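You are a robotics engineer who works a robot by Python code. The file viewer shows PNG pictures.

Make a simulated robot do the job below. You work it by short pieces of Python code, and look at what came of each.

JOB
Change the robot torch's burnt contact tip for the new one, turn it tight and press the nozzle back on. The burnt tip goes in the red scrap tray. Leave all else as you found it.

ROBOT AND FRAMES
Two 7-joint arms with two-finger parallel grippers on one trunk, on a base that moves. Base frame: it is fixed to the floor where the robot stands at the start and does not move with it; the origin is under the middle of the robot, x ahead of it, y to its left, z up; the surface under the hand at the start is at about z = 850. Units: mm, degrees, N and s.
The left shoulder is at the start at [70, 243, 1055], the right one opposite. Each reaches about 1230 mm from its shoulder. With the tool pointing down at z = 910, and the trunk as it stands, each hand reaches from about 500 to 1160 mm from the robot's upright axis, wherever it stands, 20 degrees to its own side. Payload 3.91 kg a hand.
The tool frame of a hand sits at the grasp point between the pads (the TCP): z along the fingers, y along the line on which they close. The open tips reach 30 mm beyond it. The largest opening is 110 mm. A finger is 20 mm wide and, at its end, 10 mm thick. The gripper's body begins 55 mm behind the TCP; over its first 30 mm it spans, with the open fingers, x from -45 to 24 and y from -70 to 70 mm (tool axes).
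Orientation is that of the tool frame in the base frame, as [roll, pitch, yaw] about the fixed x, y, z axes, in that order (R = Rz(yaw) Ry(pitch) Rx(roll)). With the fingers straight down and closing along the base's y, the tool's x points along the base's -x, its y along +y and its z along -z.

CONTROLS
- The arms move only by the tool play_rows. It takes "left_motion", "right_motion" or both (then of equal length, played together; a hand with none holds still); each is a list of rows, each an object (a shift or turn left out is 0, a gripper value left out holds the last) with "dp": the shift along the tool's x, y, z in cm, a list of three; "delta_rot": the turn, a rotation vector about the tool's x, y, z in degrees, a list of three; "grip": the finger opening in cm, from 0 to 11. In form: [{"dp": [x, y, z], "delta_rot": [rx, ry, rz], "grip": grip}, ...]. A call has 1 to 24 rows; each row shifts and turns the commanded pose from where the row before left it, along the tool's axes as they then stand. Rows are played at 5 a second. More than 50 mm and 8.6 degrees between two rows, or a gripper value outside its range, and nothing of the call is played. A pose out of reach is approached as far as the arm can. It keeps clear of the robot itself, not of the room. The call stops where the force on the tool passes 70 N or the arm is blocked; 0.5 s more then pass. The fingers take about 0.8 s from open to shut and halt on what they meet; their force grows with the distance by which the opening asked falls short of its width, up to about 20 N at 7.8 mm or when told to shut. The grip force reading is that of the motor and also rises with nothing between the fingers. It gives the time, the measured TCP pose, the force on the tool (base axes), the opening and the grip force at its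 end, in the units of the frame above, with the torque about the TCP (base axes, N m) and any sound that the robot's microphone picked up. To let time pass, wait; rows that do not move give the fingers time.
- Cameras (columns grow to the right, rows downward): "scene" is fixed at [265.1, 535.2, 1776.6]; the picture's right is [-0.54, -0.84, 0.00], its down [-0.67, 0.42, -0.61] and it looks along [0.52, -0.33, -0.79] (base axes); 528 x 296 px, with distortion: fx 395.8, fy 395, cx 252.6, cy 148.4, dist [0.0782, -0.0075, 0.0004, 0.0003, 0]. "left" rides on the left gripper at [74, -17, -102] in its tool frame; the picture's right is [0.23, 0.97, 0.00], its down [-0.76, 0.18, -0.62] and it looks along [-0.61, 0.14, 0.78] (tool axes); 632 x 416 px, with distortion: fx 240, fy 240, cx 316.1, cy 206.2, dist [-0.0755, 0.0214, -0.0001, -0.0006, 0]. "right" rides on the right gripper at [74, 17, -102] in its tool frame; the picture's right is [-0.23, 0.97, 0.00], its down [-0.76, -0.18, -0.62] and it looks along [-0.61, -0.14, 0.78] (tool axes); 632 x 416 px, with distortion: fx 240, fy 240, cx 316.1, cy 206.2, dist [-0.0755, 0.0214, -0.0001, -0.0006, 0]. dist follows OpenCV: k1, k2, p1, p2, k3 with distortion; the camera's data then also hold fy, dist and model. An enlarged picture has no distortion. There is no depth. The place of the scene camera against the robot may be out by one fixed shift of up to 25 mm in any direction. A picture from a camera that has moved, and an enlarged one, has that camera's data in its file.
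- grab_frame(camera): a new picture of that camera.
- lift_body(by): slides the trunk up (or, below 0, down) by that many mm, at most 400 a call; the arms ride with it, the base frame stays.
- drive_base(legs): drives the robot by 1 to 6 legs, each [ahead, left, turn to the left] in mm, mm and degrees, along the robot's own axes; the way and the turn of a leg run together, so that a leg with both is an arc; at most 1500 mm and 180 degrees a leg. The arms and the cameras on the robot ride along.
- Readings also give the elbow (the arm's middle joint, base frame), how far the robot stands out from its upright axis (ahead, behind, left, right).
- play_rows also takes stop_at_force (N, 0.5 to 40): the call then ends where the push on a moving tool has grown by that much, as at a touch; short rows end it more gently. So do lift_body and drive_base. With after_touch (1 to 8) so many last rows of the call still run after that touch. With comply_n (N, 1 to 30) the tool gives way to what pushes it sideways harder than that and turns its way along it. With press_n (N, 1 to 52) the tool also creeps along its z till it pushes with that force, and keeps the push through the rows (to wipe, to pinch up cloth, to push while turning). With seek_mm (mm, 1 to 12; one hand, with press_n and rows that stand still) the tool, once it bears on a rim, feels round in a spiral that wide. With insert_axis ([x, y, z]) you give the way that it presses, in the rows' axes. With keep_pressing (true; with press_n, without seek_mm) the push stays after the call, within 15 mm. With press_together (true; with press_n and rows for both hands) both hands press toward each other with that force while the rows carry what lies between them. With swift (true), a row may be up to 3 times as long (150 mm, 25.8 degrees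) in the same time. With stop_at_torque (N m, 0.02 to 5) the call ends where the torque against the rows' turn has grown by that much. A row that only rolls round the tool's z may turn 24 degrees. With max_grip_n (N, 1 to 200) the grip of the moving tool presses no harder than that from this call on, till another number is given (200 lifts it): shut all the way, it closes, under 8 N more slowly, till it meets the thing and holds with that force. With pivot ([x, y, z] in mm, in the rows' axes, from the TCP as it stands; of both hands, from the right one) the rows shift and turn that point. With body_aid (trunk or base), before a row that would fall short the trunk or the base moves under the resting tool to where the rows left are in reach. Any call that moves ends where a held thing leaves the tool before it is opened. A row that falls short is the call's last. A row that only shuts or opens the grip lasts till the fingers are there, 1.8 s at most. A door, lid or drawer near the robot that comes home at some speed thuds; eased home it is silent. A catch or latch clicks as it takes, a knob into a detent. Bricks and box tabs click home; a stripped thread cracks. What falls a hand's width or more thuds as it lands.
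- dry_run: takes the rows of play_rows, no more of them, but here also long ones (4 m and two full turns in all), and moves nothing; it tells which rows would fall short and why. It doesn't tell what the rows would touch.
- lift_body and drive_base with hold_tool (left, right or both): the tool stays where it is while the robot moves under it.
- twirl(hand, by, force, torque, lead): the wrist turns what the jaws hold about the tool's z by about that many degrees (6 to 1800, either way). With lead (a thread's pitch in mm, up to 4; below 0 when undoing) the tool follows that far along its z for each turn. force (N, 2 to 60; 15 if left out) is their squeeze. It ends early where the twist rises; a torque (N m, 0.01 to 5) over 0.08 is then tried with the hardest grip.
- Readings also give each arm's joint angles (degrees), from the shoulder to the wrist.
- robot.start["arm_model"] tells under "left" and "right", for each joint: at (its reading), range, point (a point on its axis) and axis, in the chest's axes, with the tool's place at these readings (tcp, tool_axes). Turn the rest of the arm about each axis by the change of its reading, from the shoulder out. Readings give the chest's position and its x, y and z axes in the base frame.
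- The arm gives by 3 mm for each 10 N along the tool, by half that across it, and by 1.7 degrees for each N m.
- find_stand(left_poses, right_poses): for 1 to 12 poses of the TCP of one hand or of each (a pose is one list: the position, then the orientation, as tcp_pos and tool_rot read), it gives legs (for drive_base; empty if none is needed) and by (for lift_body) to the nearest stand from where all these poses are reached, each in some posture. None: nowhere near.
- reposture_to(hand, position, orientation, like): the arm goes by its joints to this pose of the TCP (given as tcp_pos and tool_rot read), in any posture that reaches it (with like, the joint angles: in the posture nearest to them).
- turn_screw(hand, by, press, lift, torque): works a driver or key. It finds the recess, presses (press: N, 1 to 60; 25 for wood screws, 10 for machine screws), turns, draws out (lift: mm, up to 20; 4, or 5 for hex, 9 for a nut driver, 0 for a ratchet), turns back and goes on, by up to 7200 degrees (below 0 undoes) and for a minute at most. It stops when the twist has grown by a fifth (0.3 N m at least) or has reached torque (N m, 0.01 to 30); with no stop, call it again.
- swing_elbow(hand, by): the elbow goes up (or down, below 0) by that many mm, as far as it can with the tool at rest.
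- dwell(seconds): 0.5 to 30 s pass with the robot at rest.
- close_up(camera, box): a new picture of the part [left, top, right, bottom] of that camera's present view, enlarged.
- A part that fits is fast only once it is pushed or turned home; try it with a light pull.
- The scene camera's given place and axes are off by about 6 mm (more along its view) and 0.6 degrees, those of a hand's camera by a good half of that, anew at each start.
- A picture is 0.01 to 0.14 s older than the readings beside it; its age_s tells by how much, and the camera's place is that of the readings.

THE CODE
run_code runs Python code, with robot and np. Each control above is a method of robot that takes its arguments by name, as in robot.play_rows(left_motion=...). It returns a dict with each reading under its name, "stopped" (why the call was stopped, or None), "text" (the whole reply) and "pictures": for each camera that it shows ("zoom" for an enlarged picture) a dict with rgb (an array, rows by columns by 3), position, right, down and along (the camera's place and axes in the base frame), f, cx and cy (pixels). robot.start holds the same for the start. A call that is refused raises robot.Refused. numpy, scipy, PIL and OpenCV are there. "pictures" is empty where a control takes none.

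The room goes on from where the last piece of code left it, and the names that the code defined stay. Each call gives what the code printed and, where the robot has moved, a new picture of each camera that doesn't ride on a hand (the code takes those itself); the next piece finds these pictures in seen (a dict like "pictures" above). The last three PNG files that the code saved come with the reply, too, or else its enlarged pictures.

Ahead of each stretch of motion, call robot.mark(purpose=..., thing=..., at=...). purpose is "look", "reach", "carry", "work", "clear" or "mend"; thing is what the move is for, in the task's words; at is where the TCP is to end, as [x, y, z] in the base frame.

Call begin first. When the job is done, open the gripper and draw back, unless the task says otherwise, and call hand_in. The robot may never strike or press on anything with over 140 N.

Request:
begin()

```text
The code runs in /workdir/runs/start0.
clock: 0.0
left_tcp_pos: [597.5, 555.3, 1188.1]
left_tool_rot: [-180.0, 0.0, -179.9]
left_contact_force: [-0.5, 0.0, -0.4]
left_torque: [-0.01, 0.01, 0.0]
left_width: 110.0
left_gripper_force: 0.0
left_joint angles: [131.9, 76.8, -100.8, 106.1, 108.1, -115.7, 32.5]
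left_elbow: [193.5, 763.5, 1154.1]
right_tcp_pos: [641.3, 10.2, 1242.0]
right_tool_rot: [-180.0, 0.0, -180.0]
right_contact_force: [0.1, -0.2, -0.2]
right_torque: [-0.01, -0.01, 0.02]
right_width: 109.8
right_gripper_force: 0.3
right_joint angles: [106.3, 24.3, -66.9, 100.6, -68.3, 115.1, -95.7]
right_elbow: [552.9, -434.2, 1212.4]
trunk travel left (down, up): [-500.0, 440.0]
robot x, y, heading: [-1.1, -0.2, -0.0]
stands out: [691.0, 270.0, 848.0, 518.0]
chest position: [8.5, 4.2, 1054.7]
chest axes: [[1.0, 0.0, -0.0082], [0.0, 1.0, -0.0035], [0.0083, 0.0035, 1.0]]
at 0 s; pictures: scene
```

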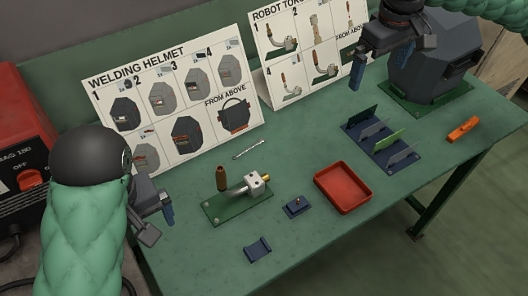

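```python
from PIL import Image
import os
def save(p,name):
    Image.fromarray(np.asarray(p['rgb']).astype(np.uint8)).save(name)
print(robot.start.keys())
print(robot.start['arm_model'])
r=robot.close_up(camera='scene',box=[240,0,380,110]); save(r['pictures']['zoom'],'a.png'); print(r['text'])
r=robot.close_up(camera='scene',box=[190,130,330,270]); save(r['pictures']['zoom'],'b.png')
print({k:v for k,v in r['pictures']['zoom'].items() if k!='rgb'}, r['pictures']['zoom']['rgb'].shape)
r=robot.grab_frame(camera='left'); save(r['pictures']['left'],'c.png')
print({k:v for k,v in r['pictures']['left'].items() if k!='rgb'})
```

```text
dict_keys(['stopped', 'text', 'clock', 'left_tcp_pos', 'left_tool_rot', 'left_contact_force', 'left_torque', 'left_width', 'left_gripper_force', 'left_joint angles', 'left_elbow', 'right_tcp_pos', 'right_tool_rot', 'right_contact_force', 'right_torque', 'right_width', 'right_gripper_force', 'right_joint angles', 'right_elbow', 'trunk travel left (down, up)', 'robot x, y, heading', 'stands out', 'chest position', 'chest axes', 'pictures', 'arm_model'])
{'left': {'at': [131.92, 76.78, -100.82, 106.09, 108.06, -115.66, 32.51], 'range': [[-66.0, 170.0], [-23.0, 147.0], [-147.0, 147.0], [2.0, 144.0], [-164.0, 164.0], [-115.0, 115.0], [-172.0, 172.0]], 'point': [[61.3, 152.1, 1.8], [61.3, 238.8, 2.1], [88.7, 396.6, 27.7], [183.5, 756.5, 106.1], [318.5, 711.1, 187.5], [574.2, 545.7, 337.4], [575.0, 546.1, 282.4]], 'axis': [[0.0, -1.0, -0.0035], [-0.6742, -0.0026, 0.7386], [-0.1689, -0.973, -0.1576], [0.5272, 0.0459, -0.8485], [-0.7533, 0.4872, -0.4417], [-0.5372, -0.8433, -0.014], [-0.0157, -0.0066, 0.9999]], 'slides': [False, False, False, False, False, False, False], 'tcp': [577.2, 547.0, 147.4], 'tool_axes': [[-0.9999, -0.0001, -0.0157], [-0.0002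, 1.0, 0.0066], [0.0157, 0.0066, -0.9999]]}, 'right': {'at': [106.32, 24.29, -66.88, 100.61, -68.31, 115.15, -95.74], 'range': [[-66.0, 170.0], [-23.0, 147.0], [-147.0, 147.0], [2.0, 144.0], [-164.0, 164.0], [-115.0, 115.0], [-172.0, 172.0]], 'point': [[61.3, -159.6, 0.7], [61.3, -246.2, 0.4], [202.9, -313.1, 42.9], [542.5, -438.1, 160.1], [589.4, -303.9, 242.0], [617.8, 1.0, 388.5], [618.7, 1.3, 333.5]], 'axis': [[0.0, -1.0, -0.0035], [0.2889, 0.0034, -0.9573], [0.8726, -0.4122, 0.2619], [-0.4203, -0.3608, 0.8326], [0.0838, 0.8982, 0.4315], [-0.9949, 0.1, -0.0151], [0.0157, 0.0058, -0.9999]], 'slides': [False, False, False, False, False, False, False], 'tcp': [620.8, 2.1, 198.5], 'tool_axes': [[-0.9999, 0.0, -0.0157], [-0.0001, 1.0, 0.0058], [0.0157, 0.0058, -0.9999]]}}
2.72 times; it has an f, cx and cy of its own
{'position': array([ 265.1,  535.2, 1776.6]), 'right': array([-0.535 , -0.8448,  0.    ]), 'down': array([-0.6675,  0.4227, -0.613 ]), 'along': array([ 0.5179, -0.328 , -0.7901]), 'f': 841.5, 'cx': 248.3, 'cy': 39.0, 'age_s': 0.026} (296, 528, 3)
{'position': array([ 521.9,  538.3, 1288.9]), 'right': array([-2.265e-01,  9.740e-01, -8.000e-04]), 'down': array([0.7625, 0.1778, 0.6221]), 'along': array([ 0.6061,  0.1404, -0.7829]), 'f': 240.0, 'cx': 316.1, 'cy': 206.2, 'fy': 240.0, 'dist': array([-0.0755,  0.0214, -0.0001, -0.0006,  0.    ]), 'model': 'radial', 'age_s': 0.038}
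at 0 s; pictures: a.png, b.png, c.png
```

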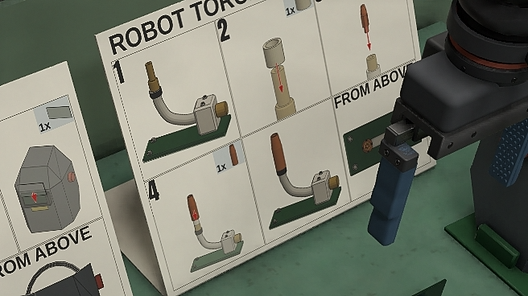

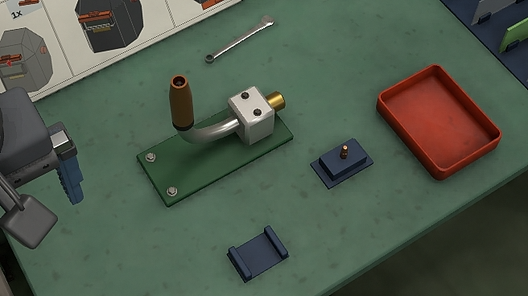

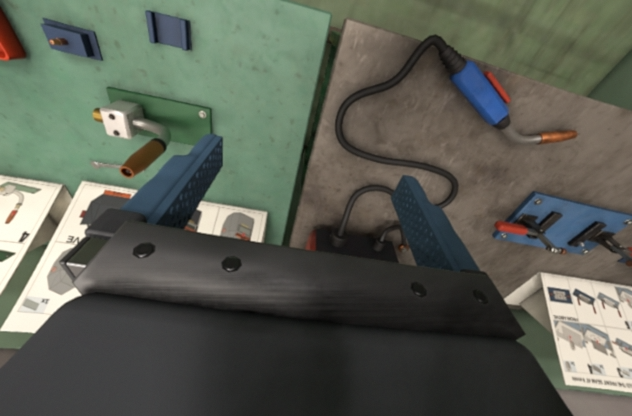

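```python
r=robot.grab_frame(camera='right'); R0=r['pictures']['right']; 
Image.fromarray(R0['rgb']).resize((1264,832),Image.LANCZOS).save('a.png')
r=robot.close_up(camera='scene',box=[245,0,335,56]); Image.fromarray(r['pictures']['zoom']['rgb']).resize((1056,592),Image.LANCZOS).save('b.png')
r=robot.close_up(camera='scene',box=[260,45,350,110]); Image.fromarray(r['pictures']['zoom']['rgb']).resize((1056,592),Image.LANCZOS).save('c.png')
```

```text
at 0 s; pictures: a.png, b.png, c.png
```

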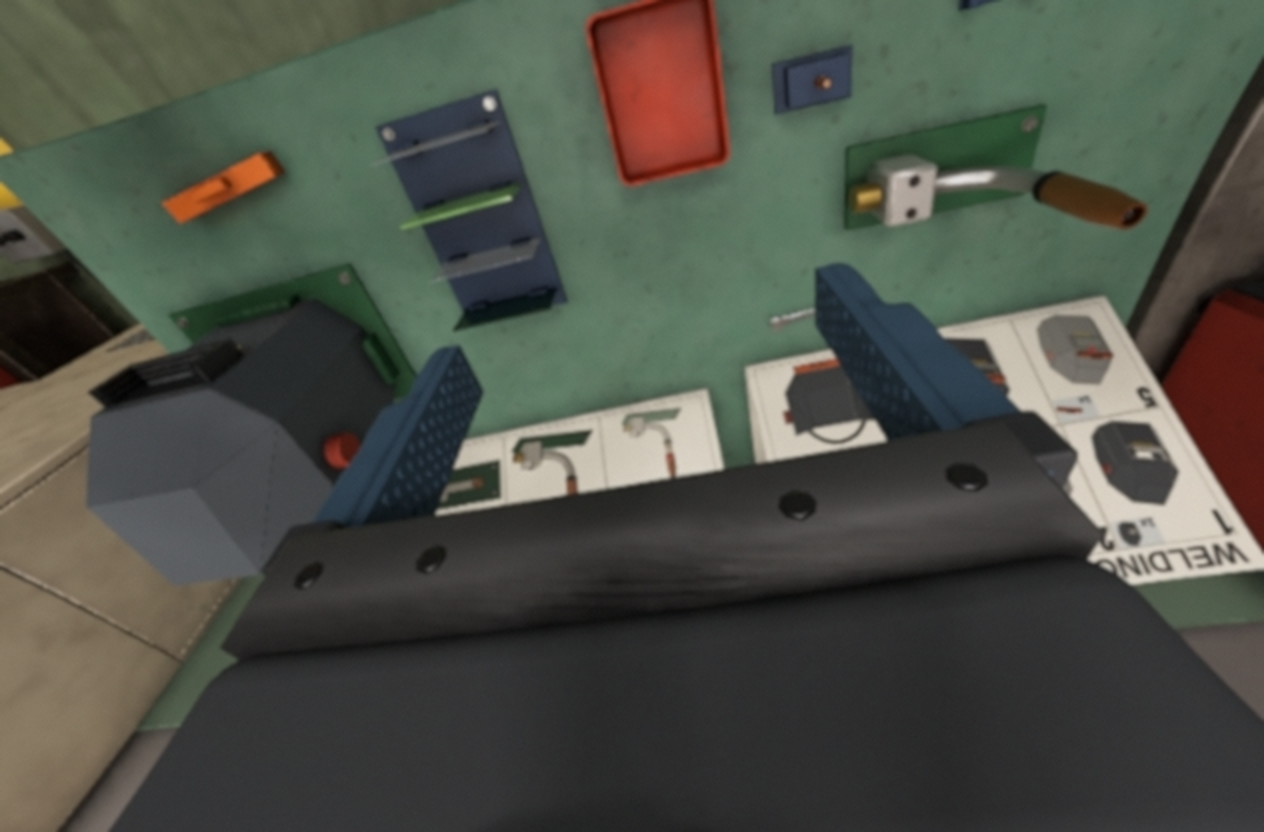

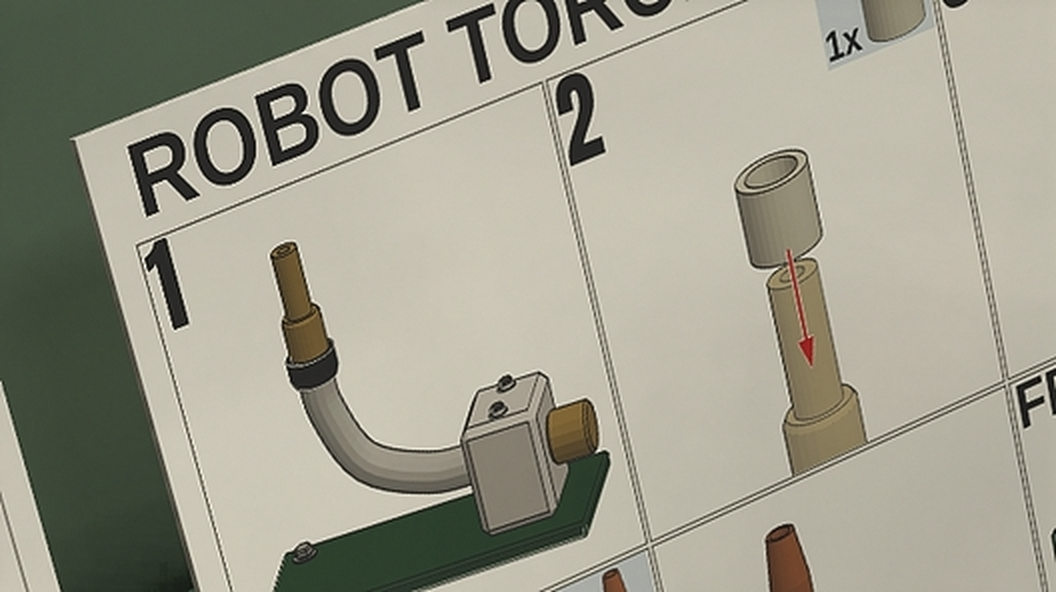

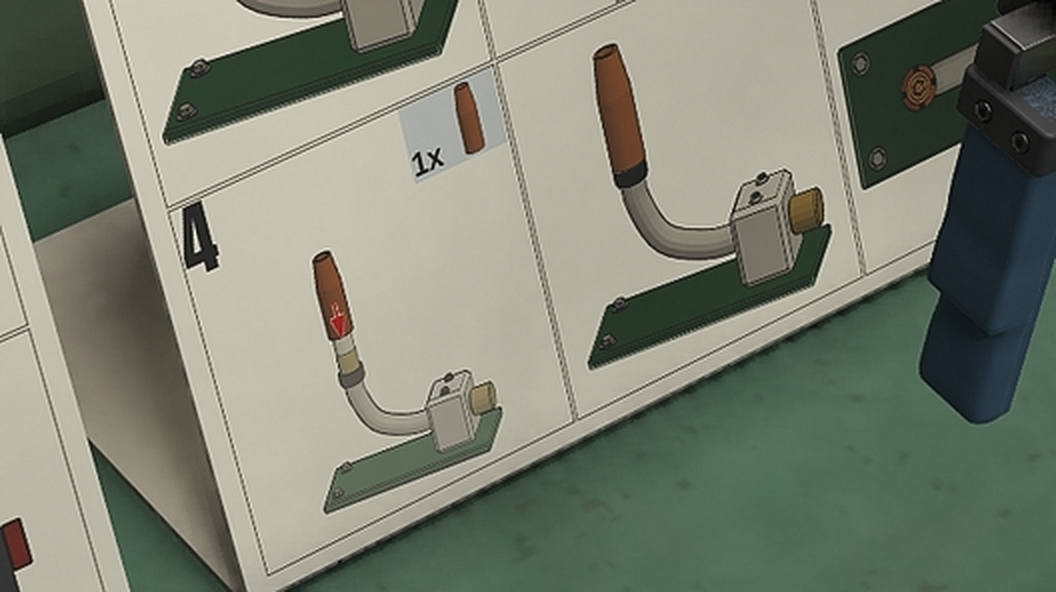

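```python
Z={}
def zoom(cam,box,name,scale=2):
    r=robot.close_up(camera=cam,box=box); p=r['pictures']['zoom']
    im=Image.fromarray(p['rgb']); im.resize((im.width*scale,im.height*scale),Image.LANCZOS).save(name)
    p['scale']=scale
    return p
Z['s_torch']=zoom('scene',[195,155,283,228],'a.png')
Z['s_tip']=zoom('scene',[260,185,348,234],'b.png')
Z['s_card']=zoom('scene',[300,0,388,50],'c.png')
```

```text
at 0 s; pictures: a.png, b.png, c.png
```

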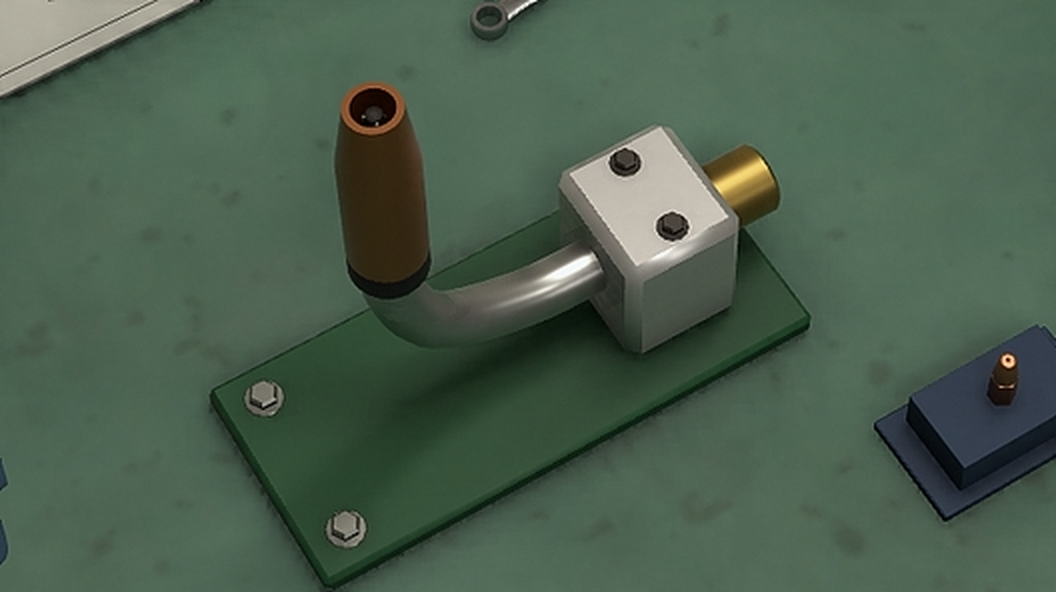

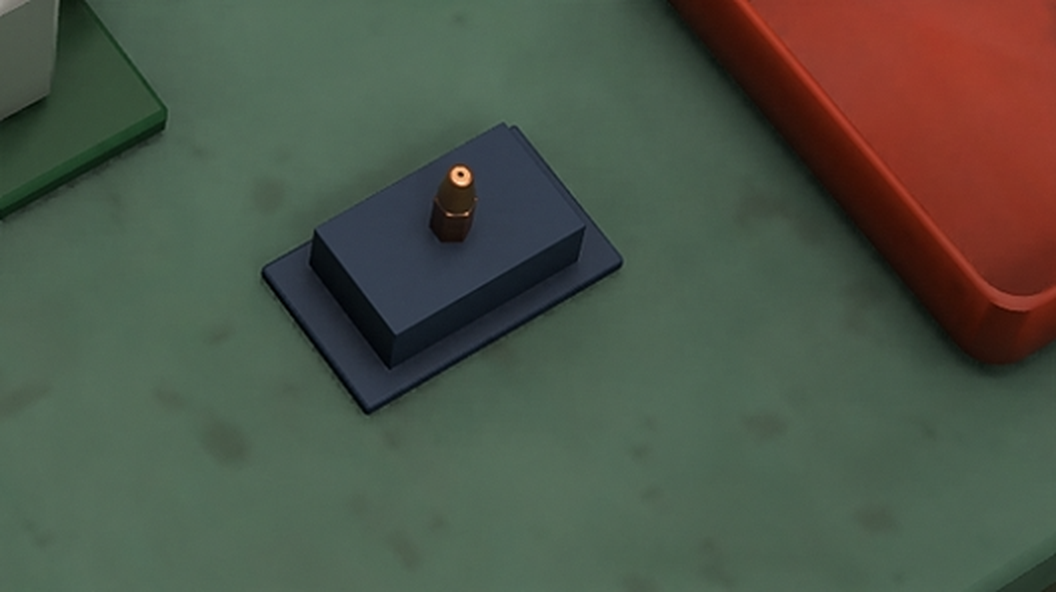

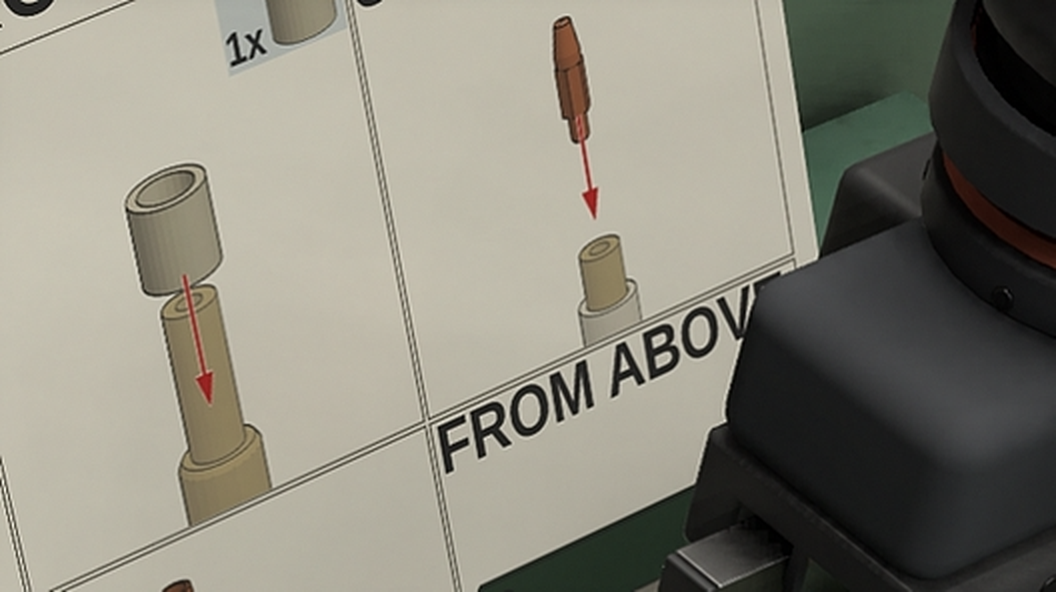

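```python
Z['l_torch']=zoom('left',[75,85,225,185],'a.png')
Z['l_tip']=zoom('left',[30,0,200,75],'b.png')
Z['r_torch']=zoom('right',[375,10,590,150],'c.png')
```

```text
at 0 s; pictures: a.png, b.png, c.png
```

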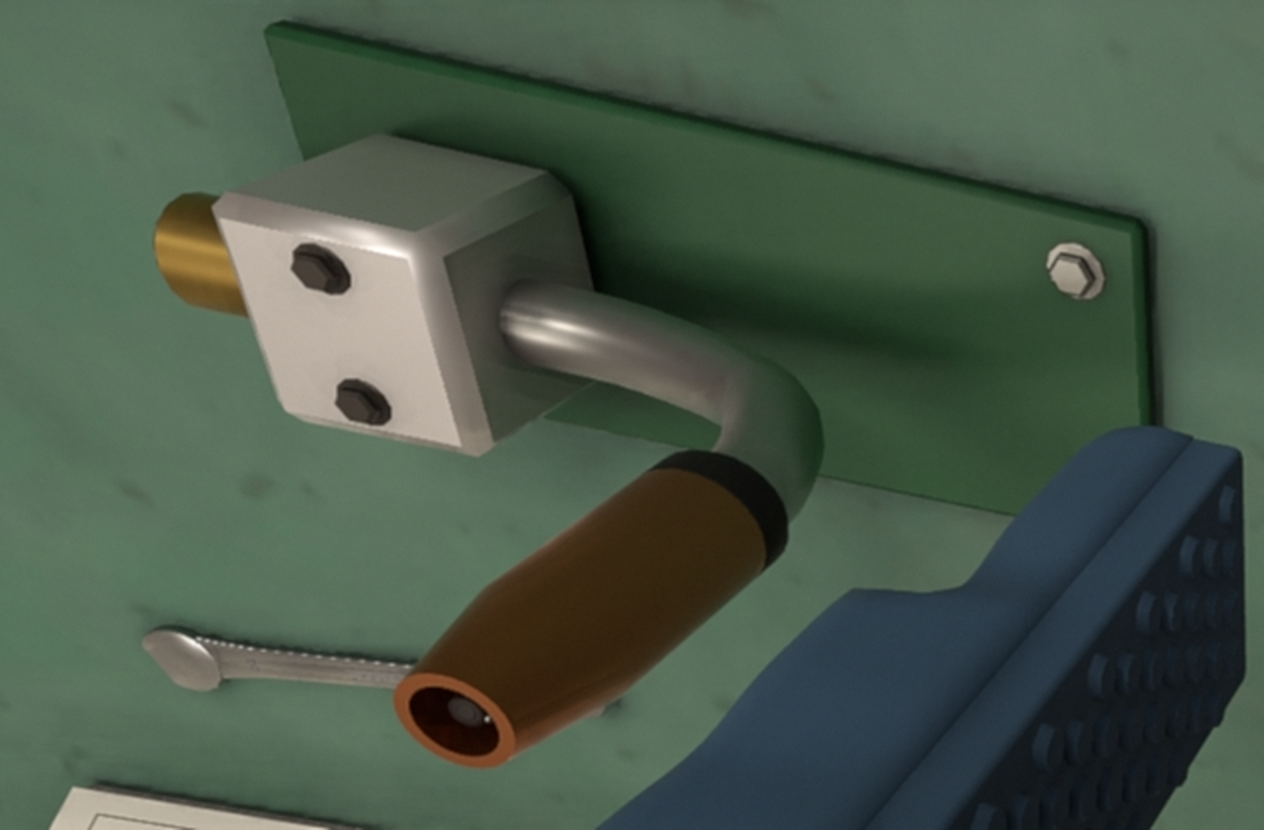

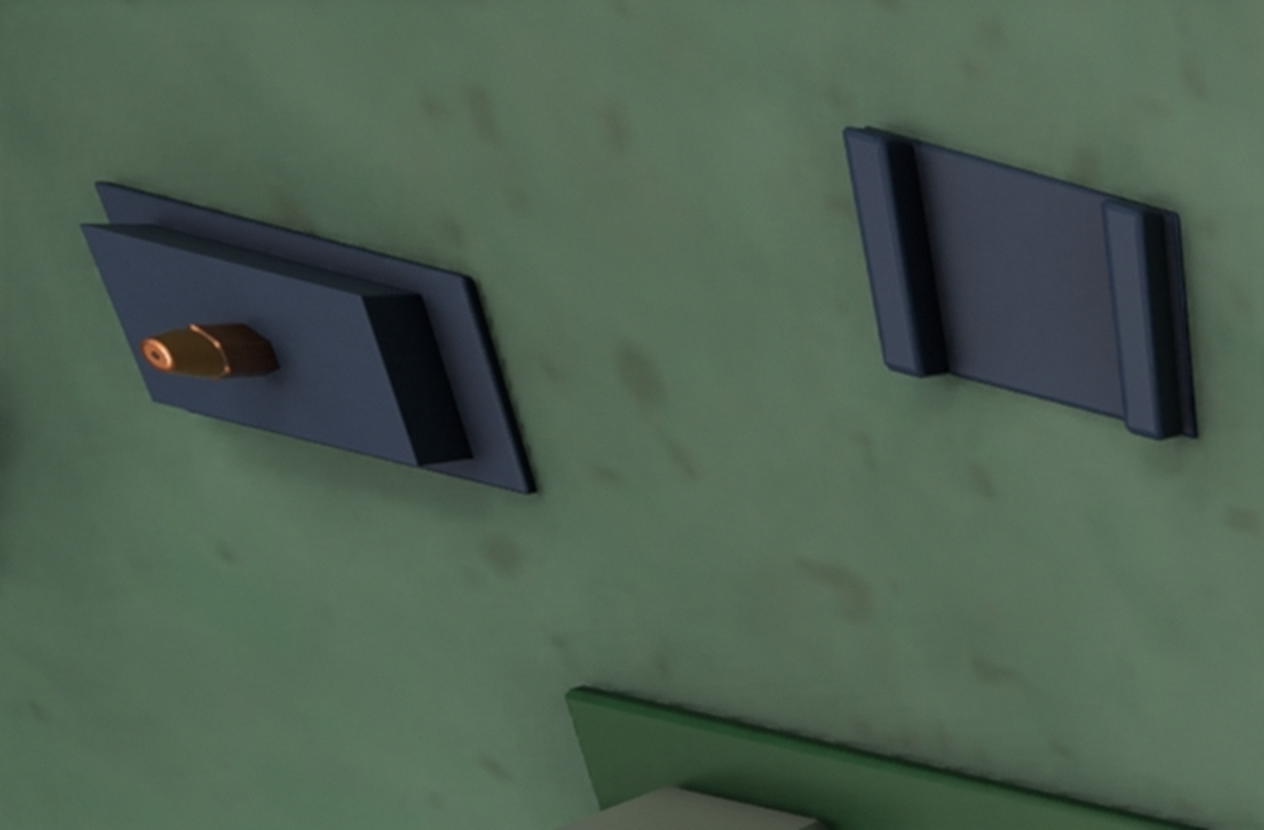

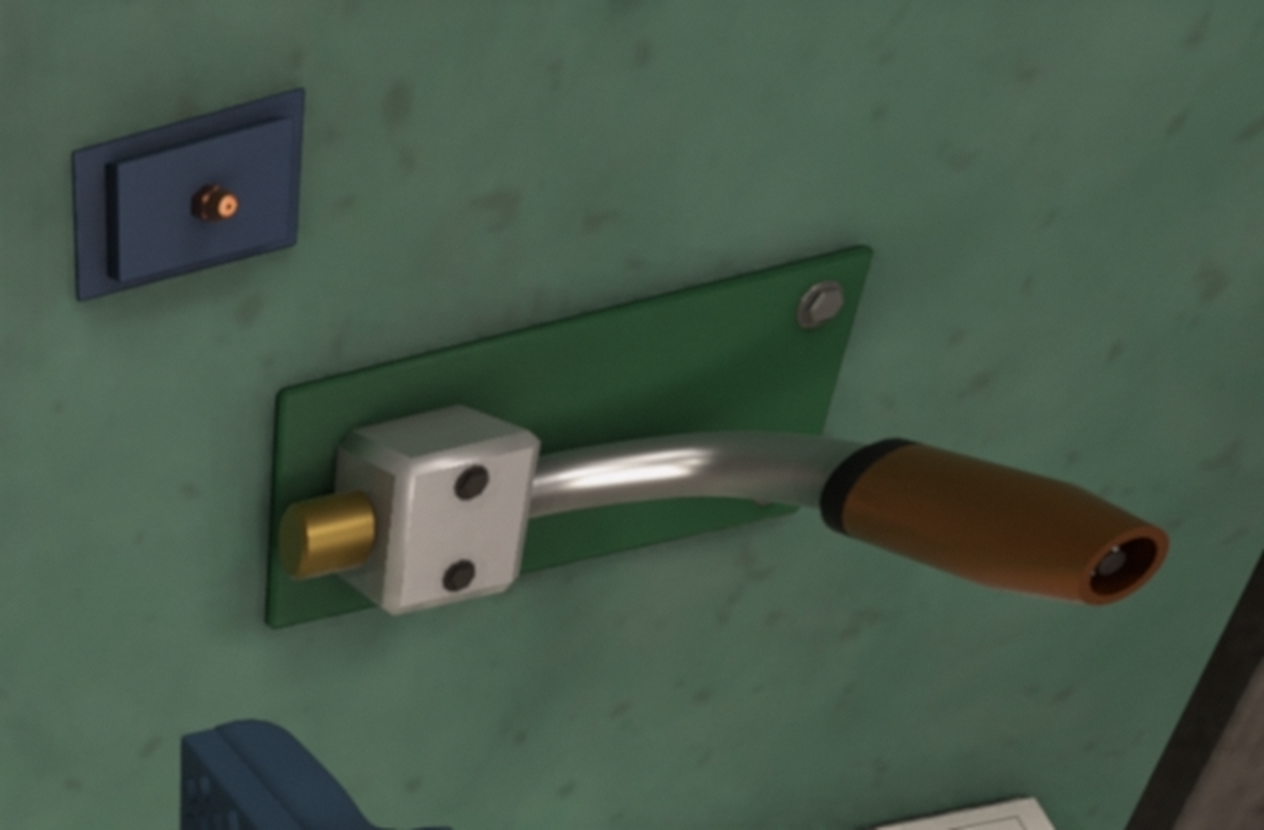

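```python
from scipy.spatial.transform import Rotation as Rot
np.set_printoptions(precision=2,suppress=True)
def ray(p,u,v):
    s=p.get('scale',1)
    u=(u+0.5)/s-0.5; v=(v+0.5)/s-0.5
    x=(u-p['cx'])/p['f']; y=(v-p['cy'])/p.get('fy',p['f'])
    d=p['along']+x*p['right']+y*p['down']
    return np.array(p['position'],float), d/np.linalg.norm(d)
def proj(p,X):
    d=np.array(X,float)-p['position']; s=p.get('scale',1)
    z=d@p['along']
    u=p['cx']+p['f']*(d@p['right'])/z; v=p['cy']+p['f']*(d@p['down'])/z
    return np.array([(u+0.5)*s-0.5,(v+0.5)*s-0.5])
def tri(*obs):
    A=np.zeros((3,3)); b=np.zeros(3); rs=[]
    for p,u,v in obs:
        o,d=ray(p,u,v); M=np.eye(3)-np.outer(d,d); A+=M; b+=M@o; rs.append((o,d))
    X=np.linalg.solve(A,b)
    return X,np.array([np.linalg.norm(np.cross(X-o,d)) for o,d in rs])
def onz(p,u,v,z):
    o,d=ray(p,u,v); return o+d*(z-o[2])/d[2]
print('nozzle top',tri((Z['s_torch'],373,108),(Z['l_torch'],455,720),(Z['r_torch'],1123,563)))
print('nozzle top lr',tri((Z['l_torch'],455,720),(Z['r_torch'],1123,563)))
print('tip top',tri((Z['s_tip'],460,175),(Z['l_tip'],156,354),(Z['r_torch'],228,206)))
print('tip top lr',tri((Z['l_tip'],156,354),(Z['r_torch'],228,206)))
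print('bolt',tri((Z['s_torch'],344,525),(Z['l_torch'],1070,274),(Z['r_torch'],824,304)))
print('blk bolt1',tri((Z['s_torch'],674,224),(Z['l_torch'],313,268),(Z['r_torch'],473,482)))
print('blk bolt2',tri((Z['s_torch'],625,159),(Z['l_torch'],356,402),(Z['r_torch'],459,577)))
print('plate corner',tri((Z['s_torch'],329,582),(Z['l_torch'],1140,222),(Z['r_torch'],870,250)))
print('plate corner2',tri((Z['s_torch'],808,318),(Z['l_torch'],268,30),(Z['r_torch'],282,393)))
print('holder corner',tri((Z['s_tip'],368,411),(Z['l_tip'],470,277),(Z['r_torch'],303,90)))
print('holder corner',tri((Z['s_tip'],621,261),(Z['l_tip'],97,183),(Z['r_torch'],73,153)))
print('holder top corner',tri((Z['s_tip'],394,334),(Z['l_tip'],362,295),(Z['r_torch'],292,117)))
print('holder top corner',tri((Z['s_tip'],585,225),(Z['l_tip'],81,225),(Z['r_torch'],118,165)))
Z['s_span']=zoom('scene',[205,125,293,174],'a.png')
Z['s_crad']=zoom('scene',[215,225,303,274],'b.png')
Z['s_tray']=zoom('scene',[290,150,400,225],'c.png')
```

```text
nozzle top (array([ 729.44,  327.83, 1032.62]), array([13.55,  8.08,  6.48]))
nozzle top lr (array([ 725.12,  332.45, 1027.38]), array([0.06, 0.06]))
tip top (array([628.24, 169.86, 899.64]), array([12.03,  9.69,  2.99]))
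tip top lr (array([624.84, 173.16, 891.63]), array([1.6, 1.6]))
bolt (array([702.57, 364.4 , 866.8 ]), array([13.47,  9.4 ,  4.99]))
blk bolt1 (array([714.  , 237.46, 918.6 ]), array([13.55,  9.54,  4.76]))
blk bolt2 (array([742.43, 237.31, 918.19]), array([14.16,  9.63,  5.2 ]))
plate corner (array([690.61, 377.53, 861.23]), array([13.76, 10.73,  3.87]))
plate corner2 (array([689.63, 200.5 , 863.76]), array([13.38,  9.82,  4.34]))
holder corner (array([609.26, 203.57, 859.86]), array([11.9 , 10.23,  2.19]))
holder corner (array([608.89, 136.98, 861.68]), array([11.77,  9.83,  2.45]))
holder top corner (array([613.91, 194.62, 877.28]), array([12.03,  9.95,  2.73]))
holder top corner (array([613.57, 145.61, 878.15]), array([11.86,  9.74,  2.72]))
at 0 s; pictures: a.png, b.png, c.png
```

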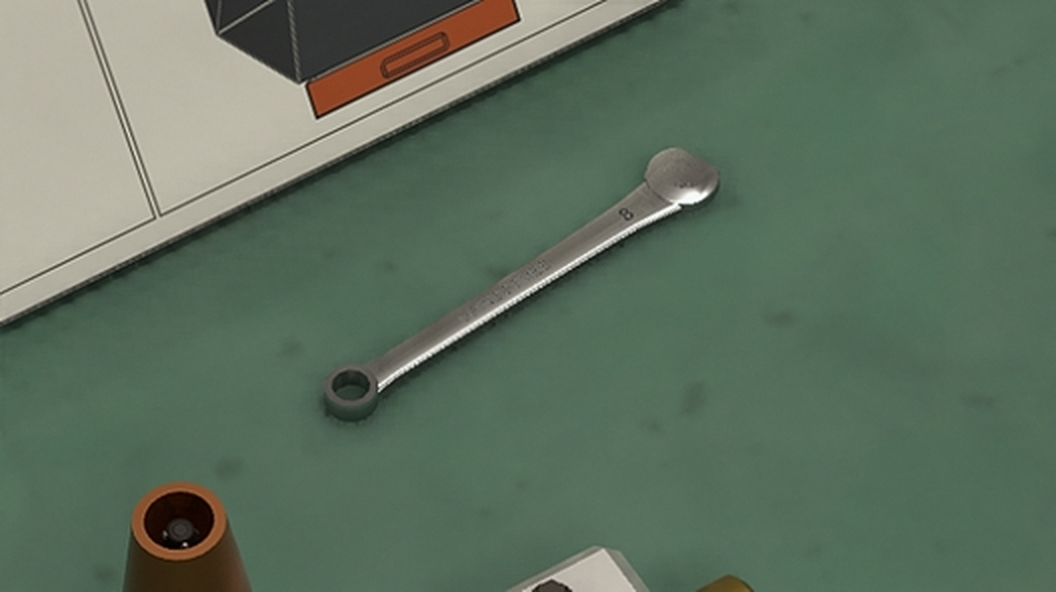

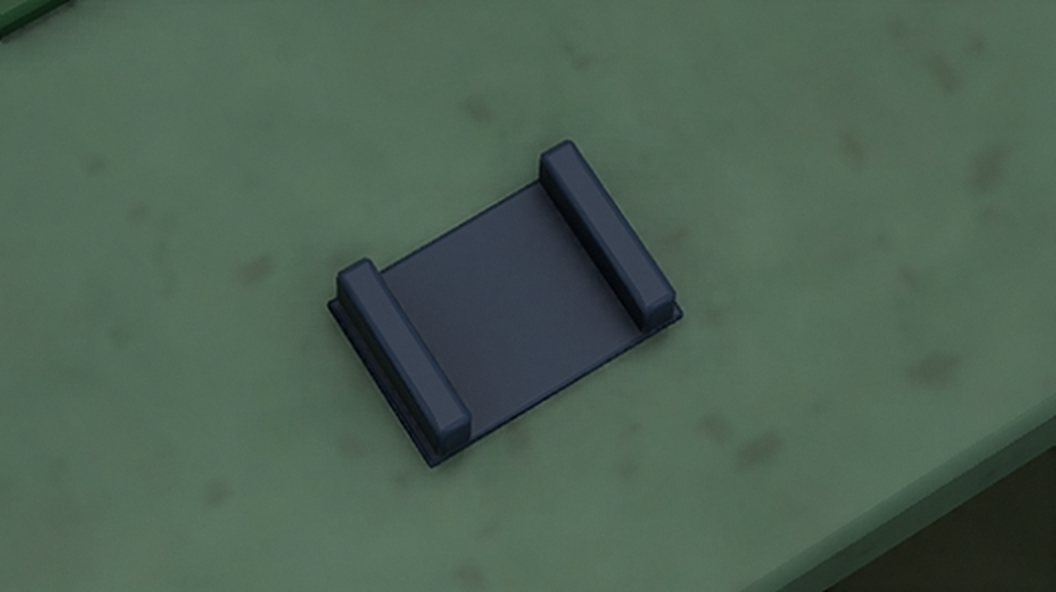

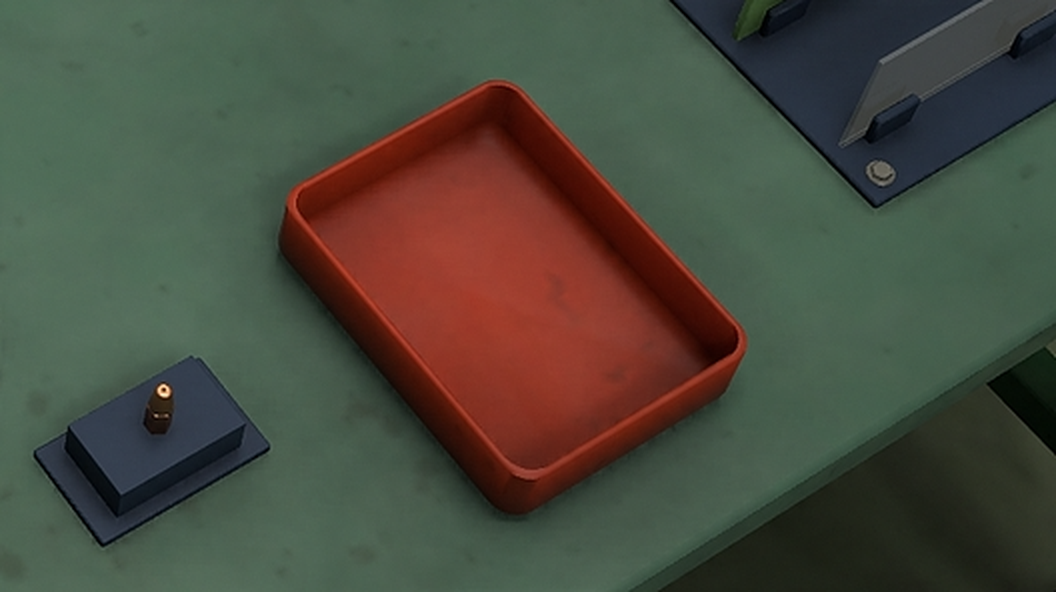

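```python
from scipy.optimize import least_squares
obs=[[('s_torch',373,108),('l_torch',455,720),('r_torch',1123,563)],
[('s_tip',460,175),('l_tip',156,354),('r_torch',228,206)],
[('s_torch',344,525),('l_torch',1070,274),('r_torch',824,304)],
[('s_torch',674,224),('l_torch',313,268),('r_torch',473,482)],
[('s_torch',625,159),('l_torch',356,402),('r_torch',459,577)],
[('s_torch',329,582),('l_torch',1140,222),('r_torch',870,250)],
[('s_torch',808,318),('l_torch',268,30),('r_torch',282,393)],
[('s_tip',368,411),('l_tip',470,277),('r_torch',303,90)],
[('s_tip',621,261),('l_tip',97,183),('r_torch',73,153)],
[('s_tip',394,334),('l_tip',362,295),('r_torch',292,117)],
[('s_tip',585,225),('l_tip',81,225),('r_torch',118,165)]]
def adj(p,t,w):
    q=dict(p); R=Rot.from_rotvec(np.radians(w)).as_matrix()
    q['position']=p['position']+t
    for k in('right','down','along'): q[k]=R@p[k]
    return q
def cams(x):
    return {k:adj(p,*{'s':(x[0:3],x[3:6]),'l':(x[6:9],x[9:12]),'r':(x[12:15],x[15:18])}[k[0]]) for k,p in Z.items()}
def res(x):
    C=cams(x); out=[]
    for i,o in enumerate(obs):
        X=x[18+3*i:21+3*i]
        for k,u,v in o: out+=list((proj(C[k],X)-[u,v])/2.0)
    out+=list(x[0:3]/15)+list(x[3:6]/0.4)+list(x[6:9]/2)+list(x[9:12]/0.2)+list(x[12:15]/2)+list(x[15:18]/0.2)
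    return np.array(out)
x0=np.r_[np.zeros(18),np.concatenate([tri(*[(Z[k],u,v) for k,u,v in o])[0] for o in obs])]
s=least_squares(res,x0); print(s.cost); print(s.x[:18].reshape(6,3)); print(s.x[18:].reshape(-1,3))
CAL0=s.x[:18].copy(); C=cams(s.x)
print('nozzle base',tri((C['s_torch'],388,255),(C['l_torch'],705,525),(C['r_torch'],882,490)))
for n,k,u,v,z in [('ring','s_span',350,385,860),('open','s_span',683,176,858),('crad a','s_crad',432,465,855),('crad b','s_crad',682,315,855),('crad c','s_crad',328,305,855),('tray','s_tray',497,80,880),('tray','s_tray',745,343,880),('tray','s_tray',525,480,880),('tray','s_tray',288,200,880)]:
    print(n,onz(C[k],u,v,z))

def Rm(rpy): return Rot.from_euler('xyz',rpy,degrees=True).as_matrix()
def Rdown(yaw): return Rm([180,0,yaw])
def rows_from(p0,R0,poses,grips=None):
    rows=[]
    for i,(p,R) in enumerate(poses):
        row={'dp':list(map(float,R0.T@(np.array(p)-p0)/10)),'delta_rot':list(map(float,Rot.from_matrix(R0.T@R).as_rotvec(degrees=True)))}
        if grips is not None and grips[i] is not None: row['grip']=float(grips[i])
        rows.append(row); p0=np.array(p,float); R0=R
    return rows
S=robot.start
def pose(h,r=None):
    r=r or S
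    return np.array(r[h+'_tcp_pos'],float),Rm(r[h+'_tool_rot'])
for yaw in (180,150,210,240):
  for h,tg in (('left',[[725,332,1120],[725,332,1000]]),('right',[[725,332,1120],[725,332,1030],[640,40,900],[625,173,900]])):
    r=robot.dry_run(**{h+'_motion':rows_from(*pose(h),[(t,Rdown(yaw)) for t in tg])}); print(yaw,h,r['text'])
```

```text
11.700116123339498
[[ -2.19   7.07 -17.52]
 [  0.     0.59   0.29]
 [  0.94  -0.05  -2.07]
 [  0.12  -0.21  -0.04]
 [ -0.9   -0.07   2.39]
 [  0.1    0.11   0.06]]
[[ 724.48  334.97 1028.29]
 [ 624.91  175.31  890.59]
 [ 698.38  370.45  860.27]
 [ 710.38  243.71  911.29]
 [ 738.64  243.49  911.1 ]
 [ 686.36  383.62  854.04]
 [ 686.43  206.15  854.94]
 [ 605.69  208.85  850.37]
 [ 605.6   141.73  851.59]
 [ 610.38  200.1   868.24]
 [ 610.34  150.59  868.3 ]]
nozzle base (array([725.03, 334.7 , 952.17]), array([0.93, 1.06, 0.21]))
ring [842.95 234.4  860.  ]
open [855.74 133.33 858.  ]
crad a [559.01 355.6  855.  ]
crad b [558.8  297.08 855.  ]
crad c [597.87 355.83 855.  ]
tray [667.97   0.33 880.  ]
tray [543.52  -0.47 880.  ]
tray [542.65  92.97 880.  ]
tray [666.55  92.09 880.  ]
180 left every row is in reach
180 right every row is in reach
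150 left every row is in reach
150 right every row is in reach
210 left every row is in reach
210 right every row is in reach
240 left every row is in reach
240 right every row is in reach
at 0 s; pictures: scene
```

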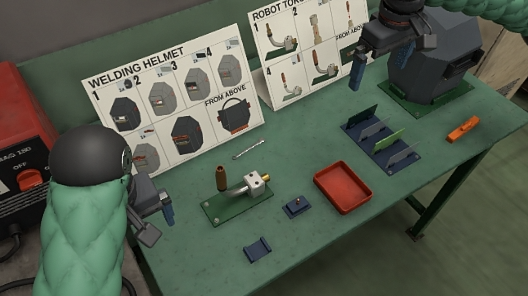

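```python
from scipy.spatial.transform import Slerp
from scipy.interpolate import CubicSpline
def keep(r):
    global S
    S=r; return r
def show(r,hs=('left','right')):
    print('t',r['clock'],'stopped',r['stopped'])
    for h in hs: print(h,r[h+'_tcp_pos'],r[h+'_tool_rot'],'F',r[h+'_contact_force'],'T',r[h+'_torque'],'w',r[h+'_width'],'g',r[h+'_gripper_force'],'q',r[h+'_joint angles'])
CMD={h:pose(h) for h in('left','right')}
def ease(n):
    t=np.arange(1,n+1)/n
    return 0.5*(1-np.cos(np.pi*t))*0.75+0.25*t
def path(p0,R0,pts,R1=None,n=None,vmax=42,rmax=7.5,rad=30):
    R1=R0 if R1 is None else R1
    P=[np.array(p0,float)]+[np.array(p,float) for p in pts]
    D=[P[0]]
    for i in range(1,len(P)-1):
        a=P[i-1]-P[i]; b=P[i+1]-P[i]; la=np.linalg.norm(a); lb=np.linalg.norm(b)
        ra=min(rad,la*(0.9 if i==1 else .5)); rb=min(rad,lb*(0.9 if i==len(P)-2 else .5))
        A=P[i]+a/la*ra; B=P[i]+b/lb*rb
        for t in np.linspace(0,1,12): D.append((1-t)**2*A+2*t*(1-t)*P[i]+t*t*B)
    D.append(P[-1]); D=np.array(D)
    L=np.r_[0,np.cumsum(np.linalg.norm(np.diff(D,axis=0),axis=1))]
    rv=Rot.from_matrix(R0.T@R1).as_rotvec(); ang=np.degrees(np.linalg.norm(rv))
    if n is None: n=int(max(2,np.ceil(1.43*L[-1]/vmax),np.ceil(1.43*ang/rmax)))
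    out=[]
    for s_ in ease(n):
        p=np.array([np.interp(s_*L[-1],L,D[:,k]) for k in range(3)]) if L[-1]>1e-9 else D[-1]
        out.append((p,R0@Rot.from_rotvec(rv*s_).as_matrix()))
    return out
def move(h,pts,R1=None,grip=None,n=None,vmax=42,rad=30,hold=0,verbose=True,**kw):
    p0,R0=CMD[h]
    ps=path(p0,R0,pts,R1,n,vmax,rad=rad); ps+= [ps[-1]]*hold
    rows=rows_from(p0,R0,ps,[grip]*len(ps))
    r=keep(robot.play_rows(**{h+'_motion':rows},**kw))
    CMD[h]=ps[-1] if r['stopped'] is None else pose(h,r)
    if verbose: show(r,(h,))
    return r
robot.mark(purpose='reach',thing='nozzle',at=[724.7,334.8,994])
r=move('left',[[724.7,334.8,1120],[724.7,334.8,1072]],Rdown(180),grip=5.0,rad=45)
print(r['text'])
L1=robot.grab_frame(camera='left')['pictures']['left']; save(L1,'a.png')
Z['l1']=zoom('left',[216,60,416,260],'b.png')
Z['s1']=zoom('scene',[160,100,310,230],'c.png')
```

```text
t 3.3 stopped None
left [722.0, 333.7, 1073.2] [-179.9, -0.1, -179.9] F [-0.3, -0.4, 0.6] T [0.0, -0.02, 0.0] w 50.5 g 0.0 q [119.7, 57.2, -104.3, 106.5, 107.9, -95.7, 48.3]
clock: 3.3
left_tcp_pos: [722.0, 333.7, 1073.2]
left_tool_rot: [-179.9, -0.1, -179.9]
left_contact_force: [-0.3, -0.4, 0.6]
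left_torque: [0.0, -0.02, 0.0]
left_width: 50.5
left_gripper_force: 0.0
left_joint angles: [119.7, 57.2, -104.3, 106.5, 107.9, -95.7, 48.3]
left_elbow: [355.5, 676.9, 1207.1]
right_tcp_pos: [641.2, 10.2, 1242.1]
right_tool_rot: [-180.0, -0.1, -180.0]
right_contact_force: [0.5, -0.4, -0.3]
right_torque: [0.02, 0.02, -0.03]
right_width: 109.8
right_gripper_force: 0.1
right_joint angles: [106.4, 24.2, -66.9, 100.7, -68.2, 115.2, -95.5]
right_elbow: [554.7, -433.3, 1214.6]
left joints allow a turn about the tool's z of: [220.0, -130.0]
trunk travel left (down, up): [-500.0, 440.0]
robot x, y, heading: [-1.1, -0.2, -0.0]
stands out: [782.0, 270.0, 771.0, 518.0]
chest position: [9.8, 1.1, 1055.2]
chest axes: [[1.0, 0.0, -0.0095], [0.0, 1.0, -0.0024], [0.0095, 0.0024, 1.0]]
at 3 s; pictures: scene, a.png, b.png, c.png
```

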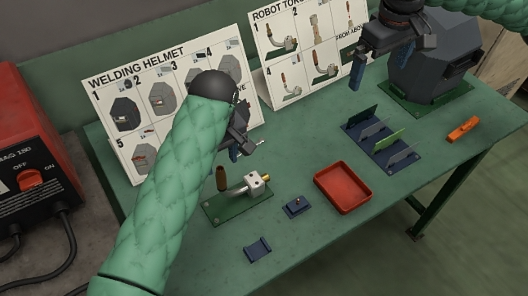

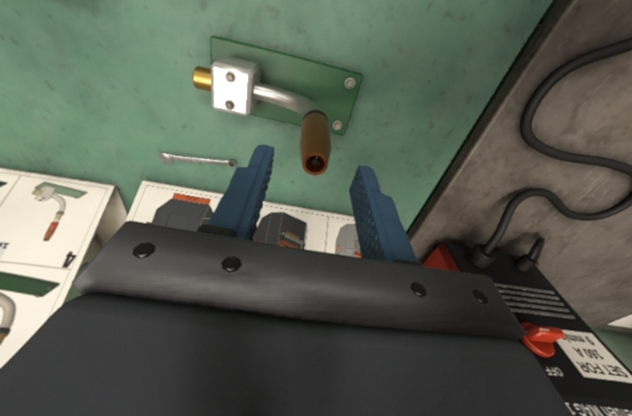

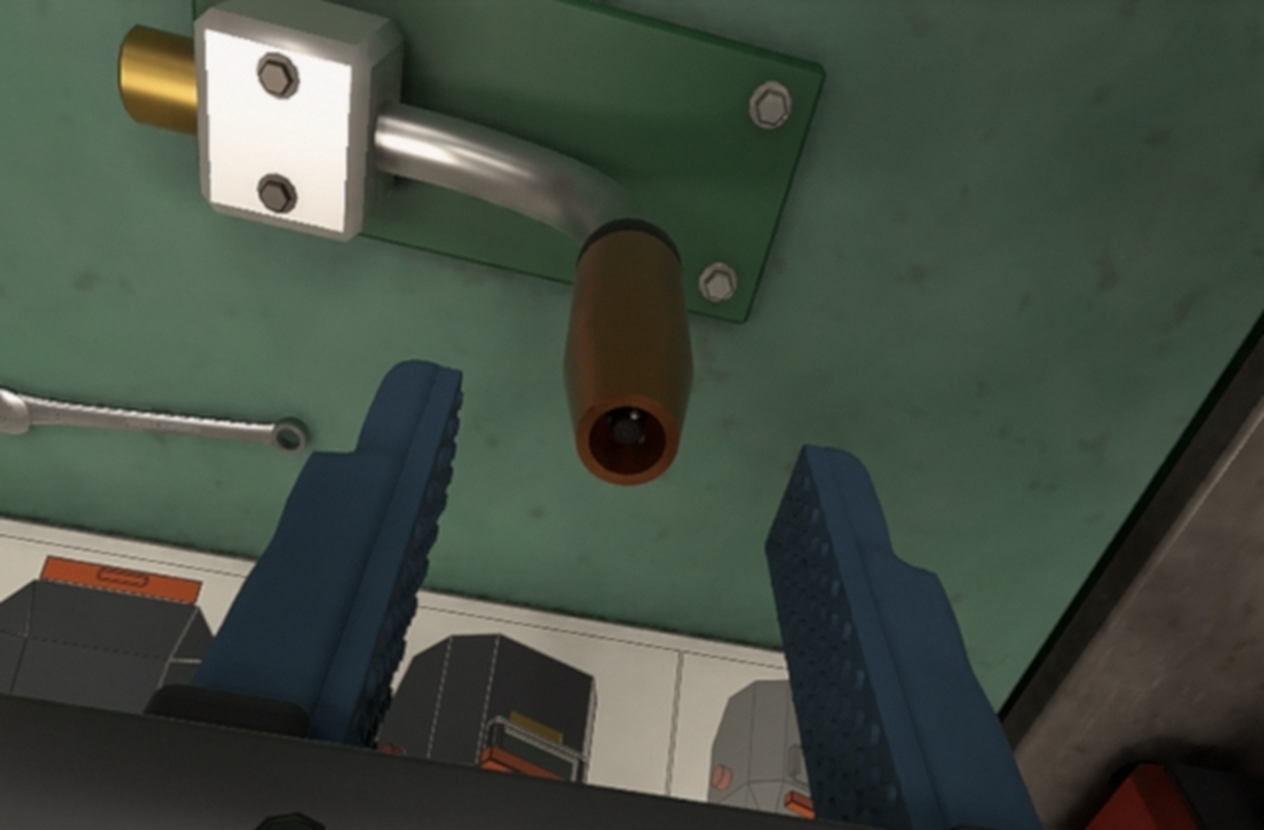

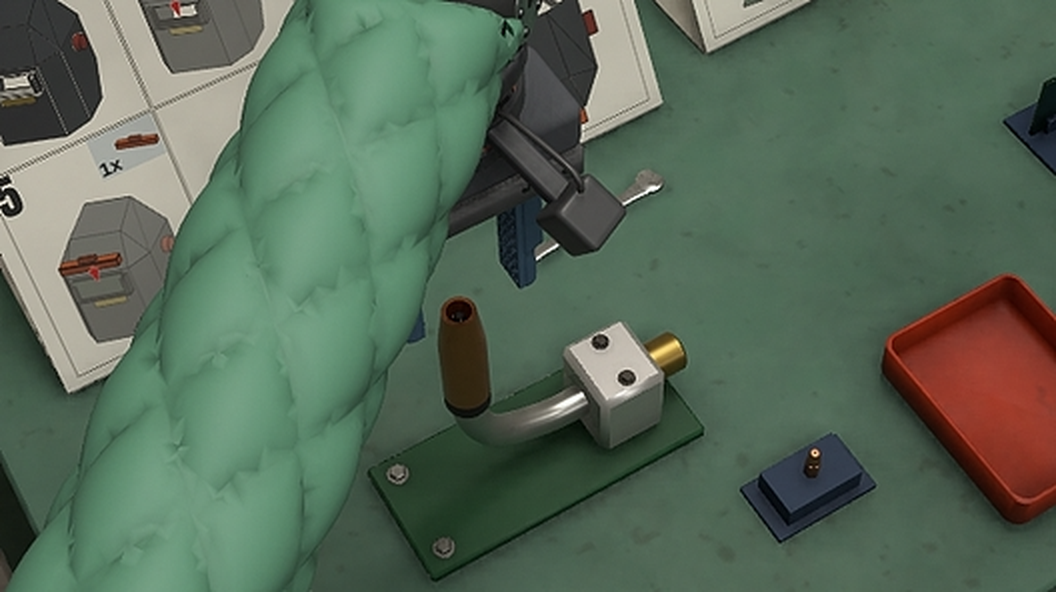

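```python
def t2b(h,v,r=None):
    p,R=pose(h,r); return p+R@np.array(v,float)
for v,o in (([10,-25.25,30],(461,371)),([10,25.25,30],(806,446)),([-10,25.25,30],(765,545))):
    print(v,proj(Z['l1'],t2b('left',v)),o)
for v,o in (([10,-55,30],(1240,450)),([-10,-55,30],(1243,680))):
    print(v,proj(Z['l_torch'],t2b('left',v,robot.start)),o)
for o in ((461,371),(806,446),(765,545)):
    p,R=pose('left'); X=onz(Z['l1'],*o,p[2]-30); print(R.T@(X-p))
print(tri((Z['l1'],628,440),(Z['l_torch'],455,720)))
print(tri((Z['l1'],769,103),(Z['l_torch'],1070,274)))
print(tri((Z['l1'],275,75),(Z['l_torch'],313,268)))
obs[0].append(('l1',628,440)); obs[2].append(('l1',769,103)); obs[3].append(('l1',275,75)); obs[4].append(('l1',273,194)); obs[5].append(('l1',823,68))
s=least_squares(res,x0); print(s.cost); print(s.x[:18].reshape(6,3)); print(s.x[18:].reshape(-1,3))
```

```text
[10, -25.25, 30] [481.06 365.41] (461, 371)
[10, 25.25, 30] [812.28 435.96] (806, 446)
[-10, 25.25, 30] [770.99 541.99] (765, 545)
[10, -55, 30] [1273.62  481.51] (1240, 450)
[-10, -55, 30] [1274.78  711.28] (1243, 680)
[  8.45 -27.98  30.06]
[ 8.17 24.89 29.97]
[-10.75  24.46  29.94]
(array([ 725.53,  333.22, 1028.56]), array([1.02, 1.02]))
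(array([697.72, 368.72, 859.68]), array([0.5, 0.5]))
(array([710.83, 241.28, 910.33]), array([1.18, 1.18]))
16.950592753545116
[[ -3.06   6.04 -15.64]
 [  0.03   0.55   0.47]
 [ -0.71   0.75  -2.14]
 [  0.06  -0.46   0.19]
 [  0.76  -0.86   2.42]
 [  0.04   0.05   0.11]]
[[ 726.61  334.72 1027.36]
 [ 627.    174.45  889.48]
 [ 700.35  370.37  858.34]
 [ 712.84  243.28  910.14]
 [ 741.2   243.05  909.97]
 [ 688.42  383.63  852.04]
 [ 688.84  205.49  853.62]
 [ 607.73  208.02  848.96]
 [ 607.81  140.74  850.36]
 [ 612.41  199.26  866.94]
 [ 612.5   149.64  867.14]]
at 3 s; pictures: none, as the robot has not moved
```

```python
CMD['left']=(pose('left')[0],CMD['left'][1])
r=move('left',[[724.7,334.6,1050],[724.7,334.6,994]],grip=3.6,vmax=25,rad=10)
Z['l2']=zoom('left',[216,100,416,300],'b.png')
Z['r2']=zoom('right',[470,40,620,150],'c.png')
```

```text
t 4.8 stopped None
left [725.4, 335.4, 994.3] [-179.9, -0.2, -180.0] F [-0.3, 0.0, -0.3] T [-0.01, 0.01, -0.02] w 36.3 g 0.2 q [114.9, 58.3, -106.5, 109.1, 103.5, -90.3, 49.0]
at 5 s; pictures: scene, b.png, c.png
```

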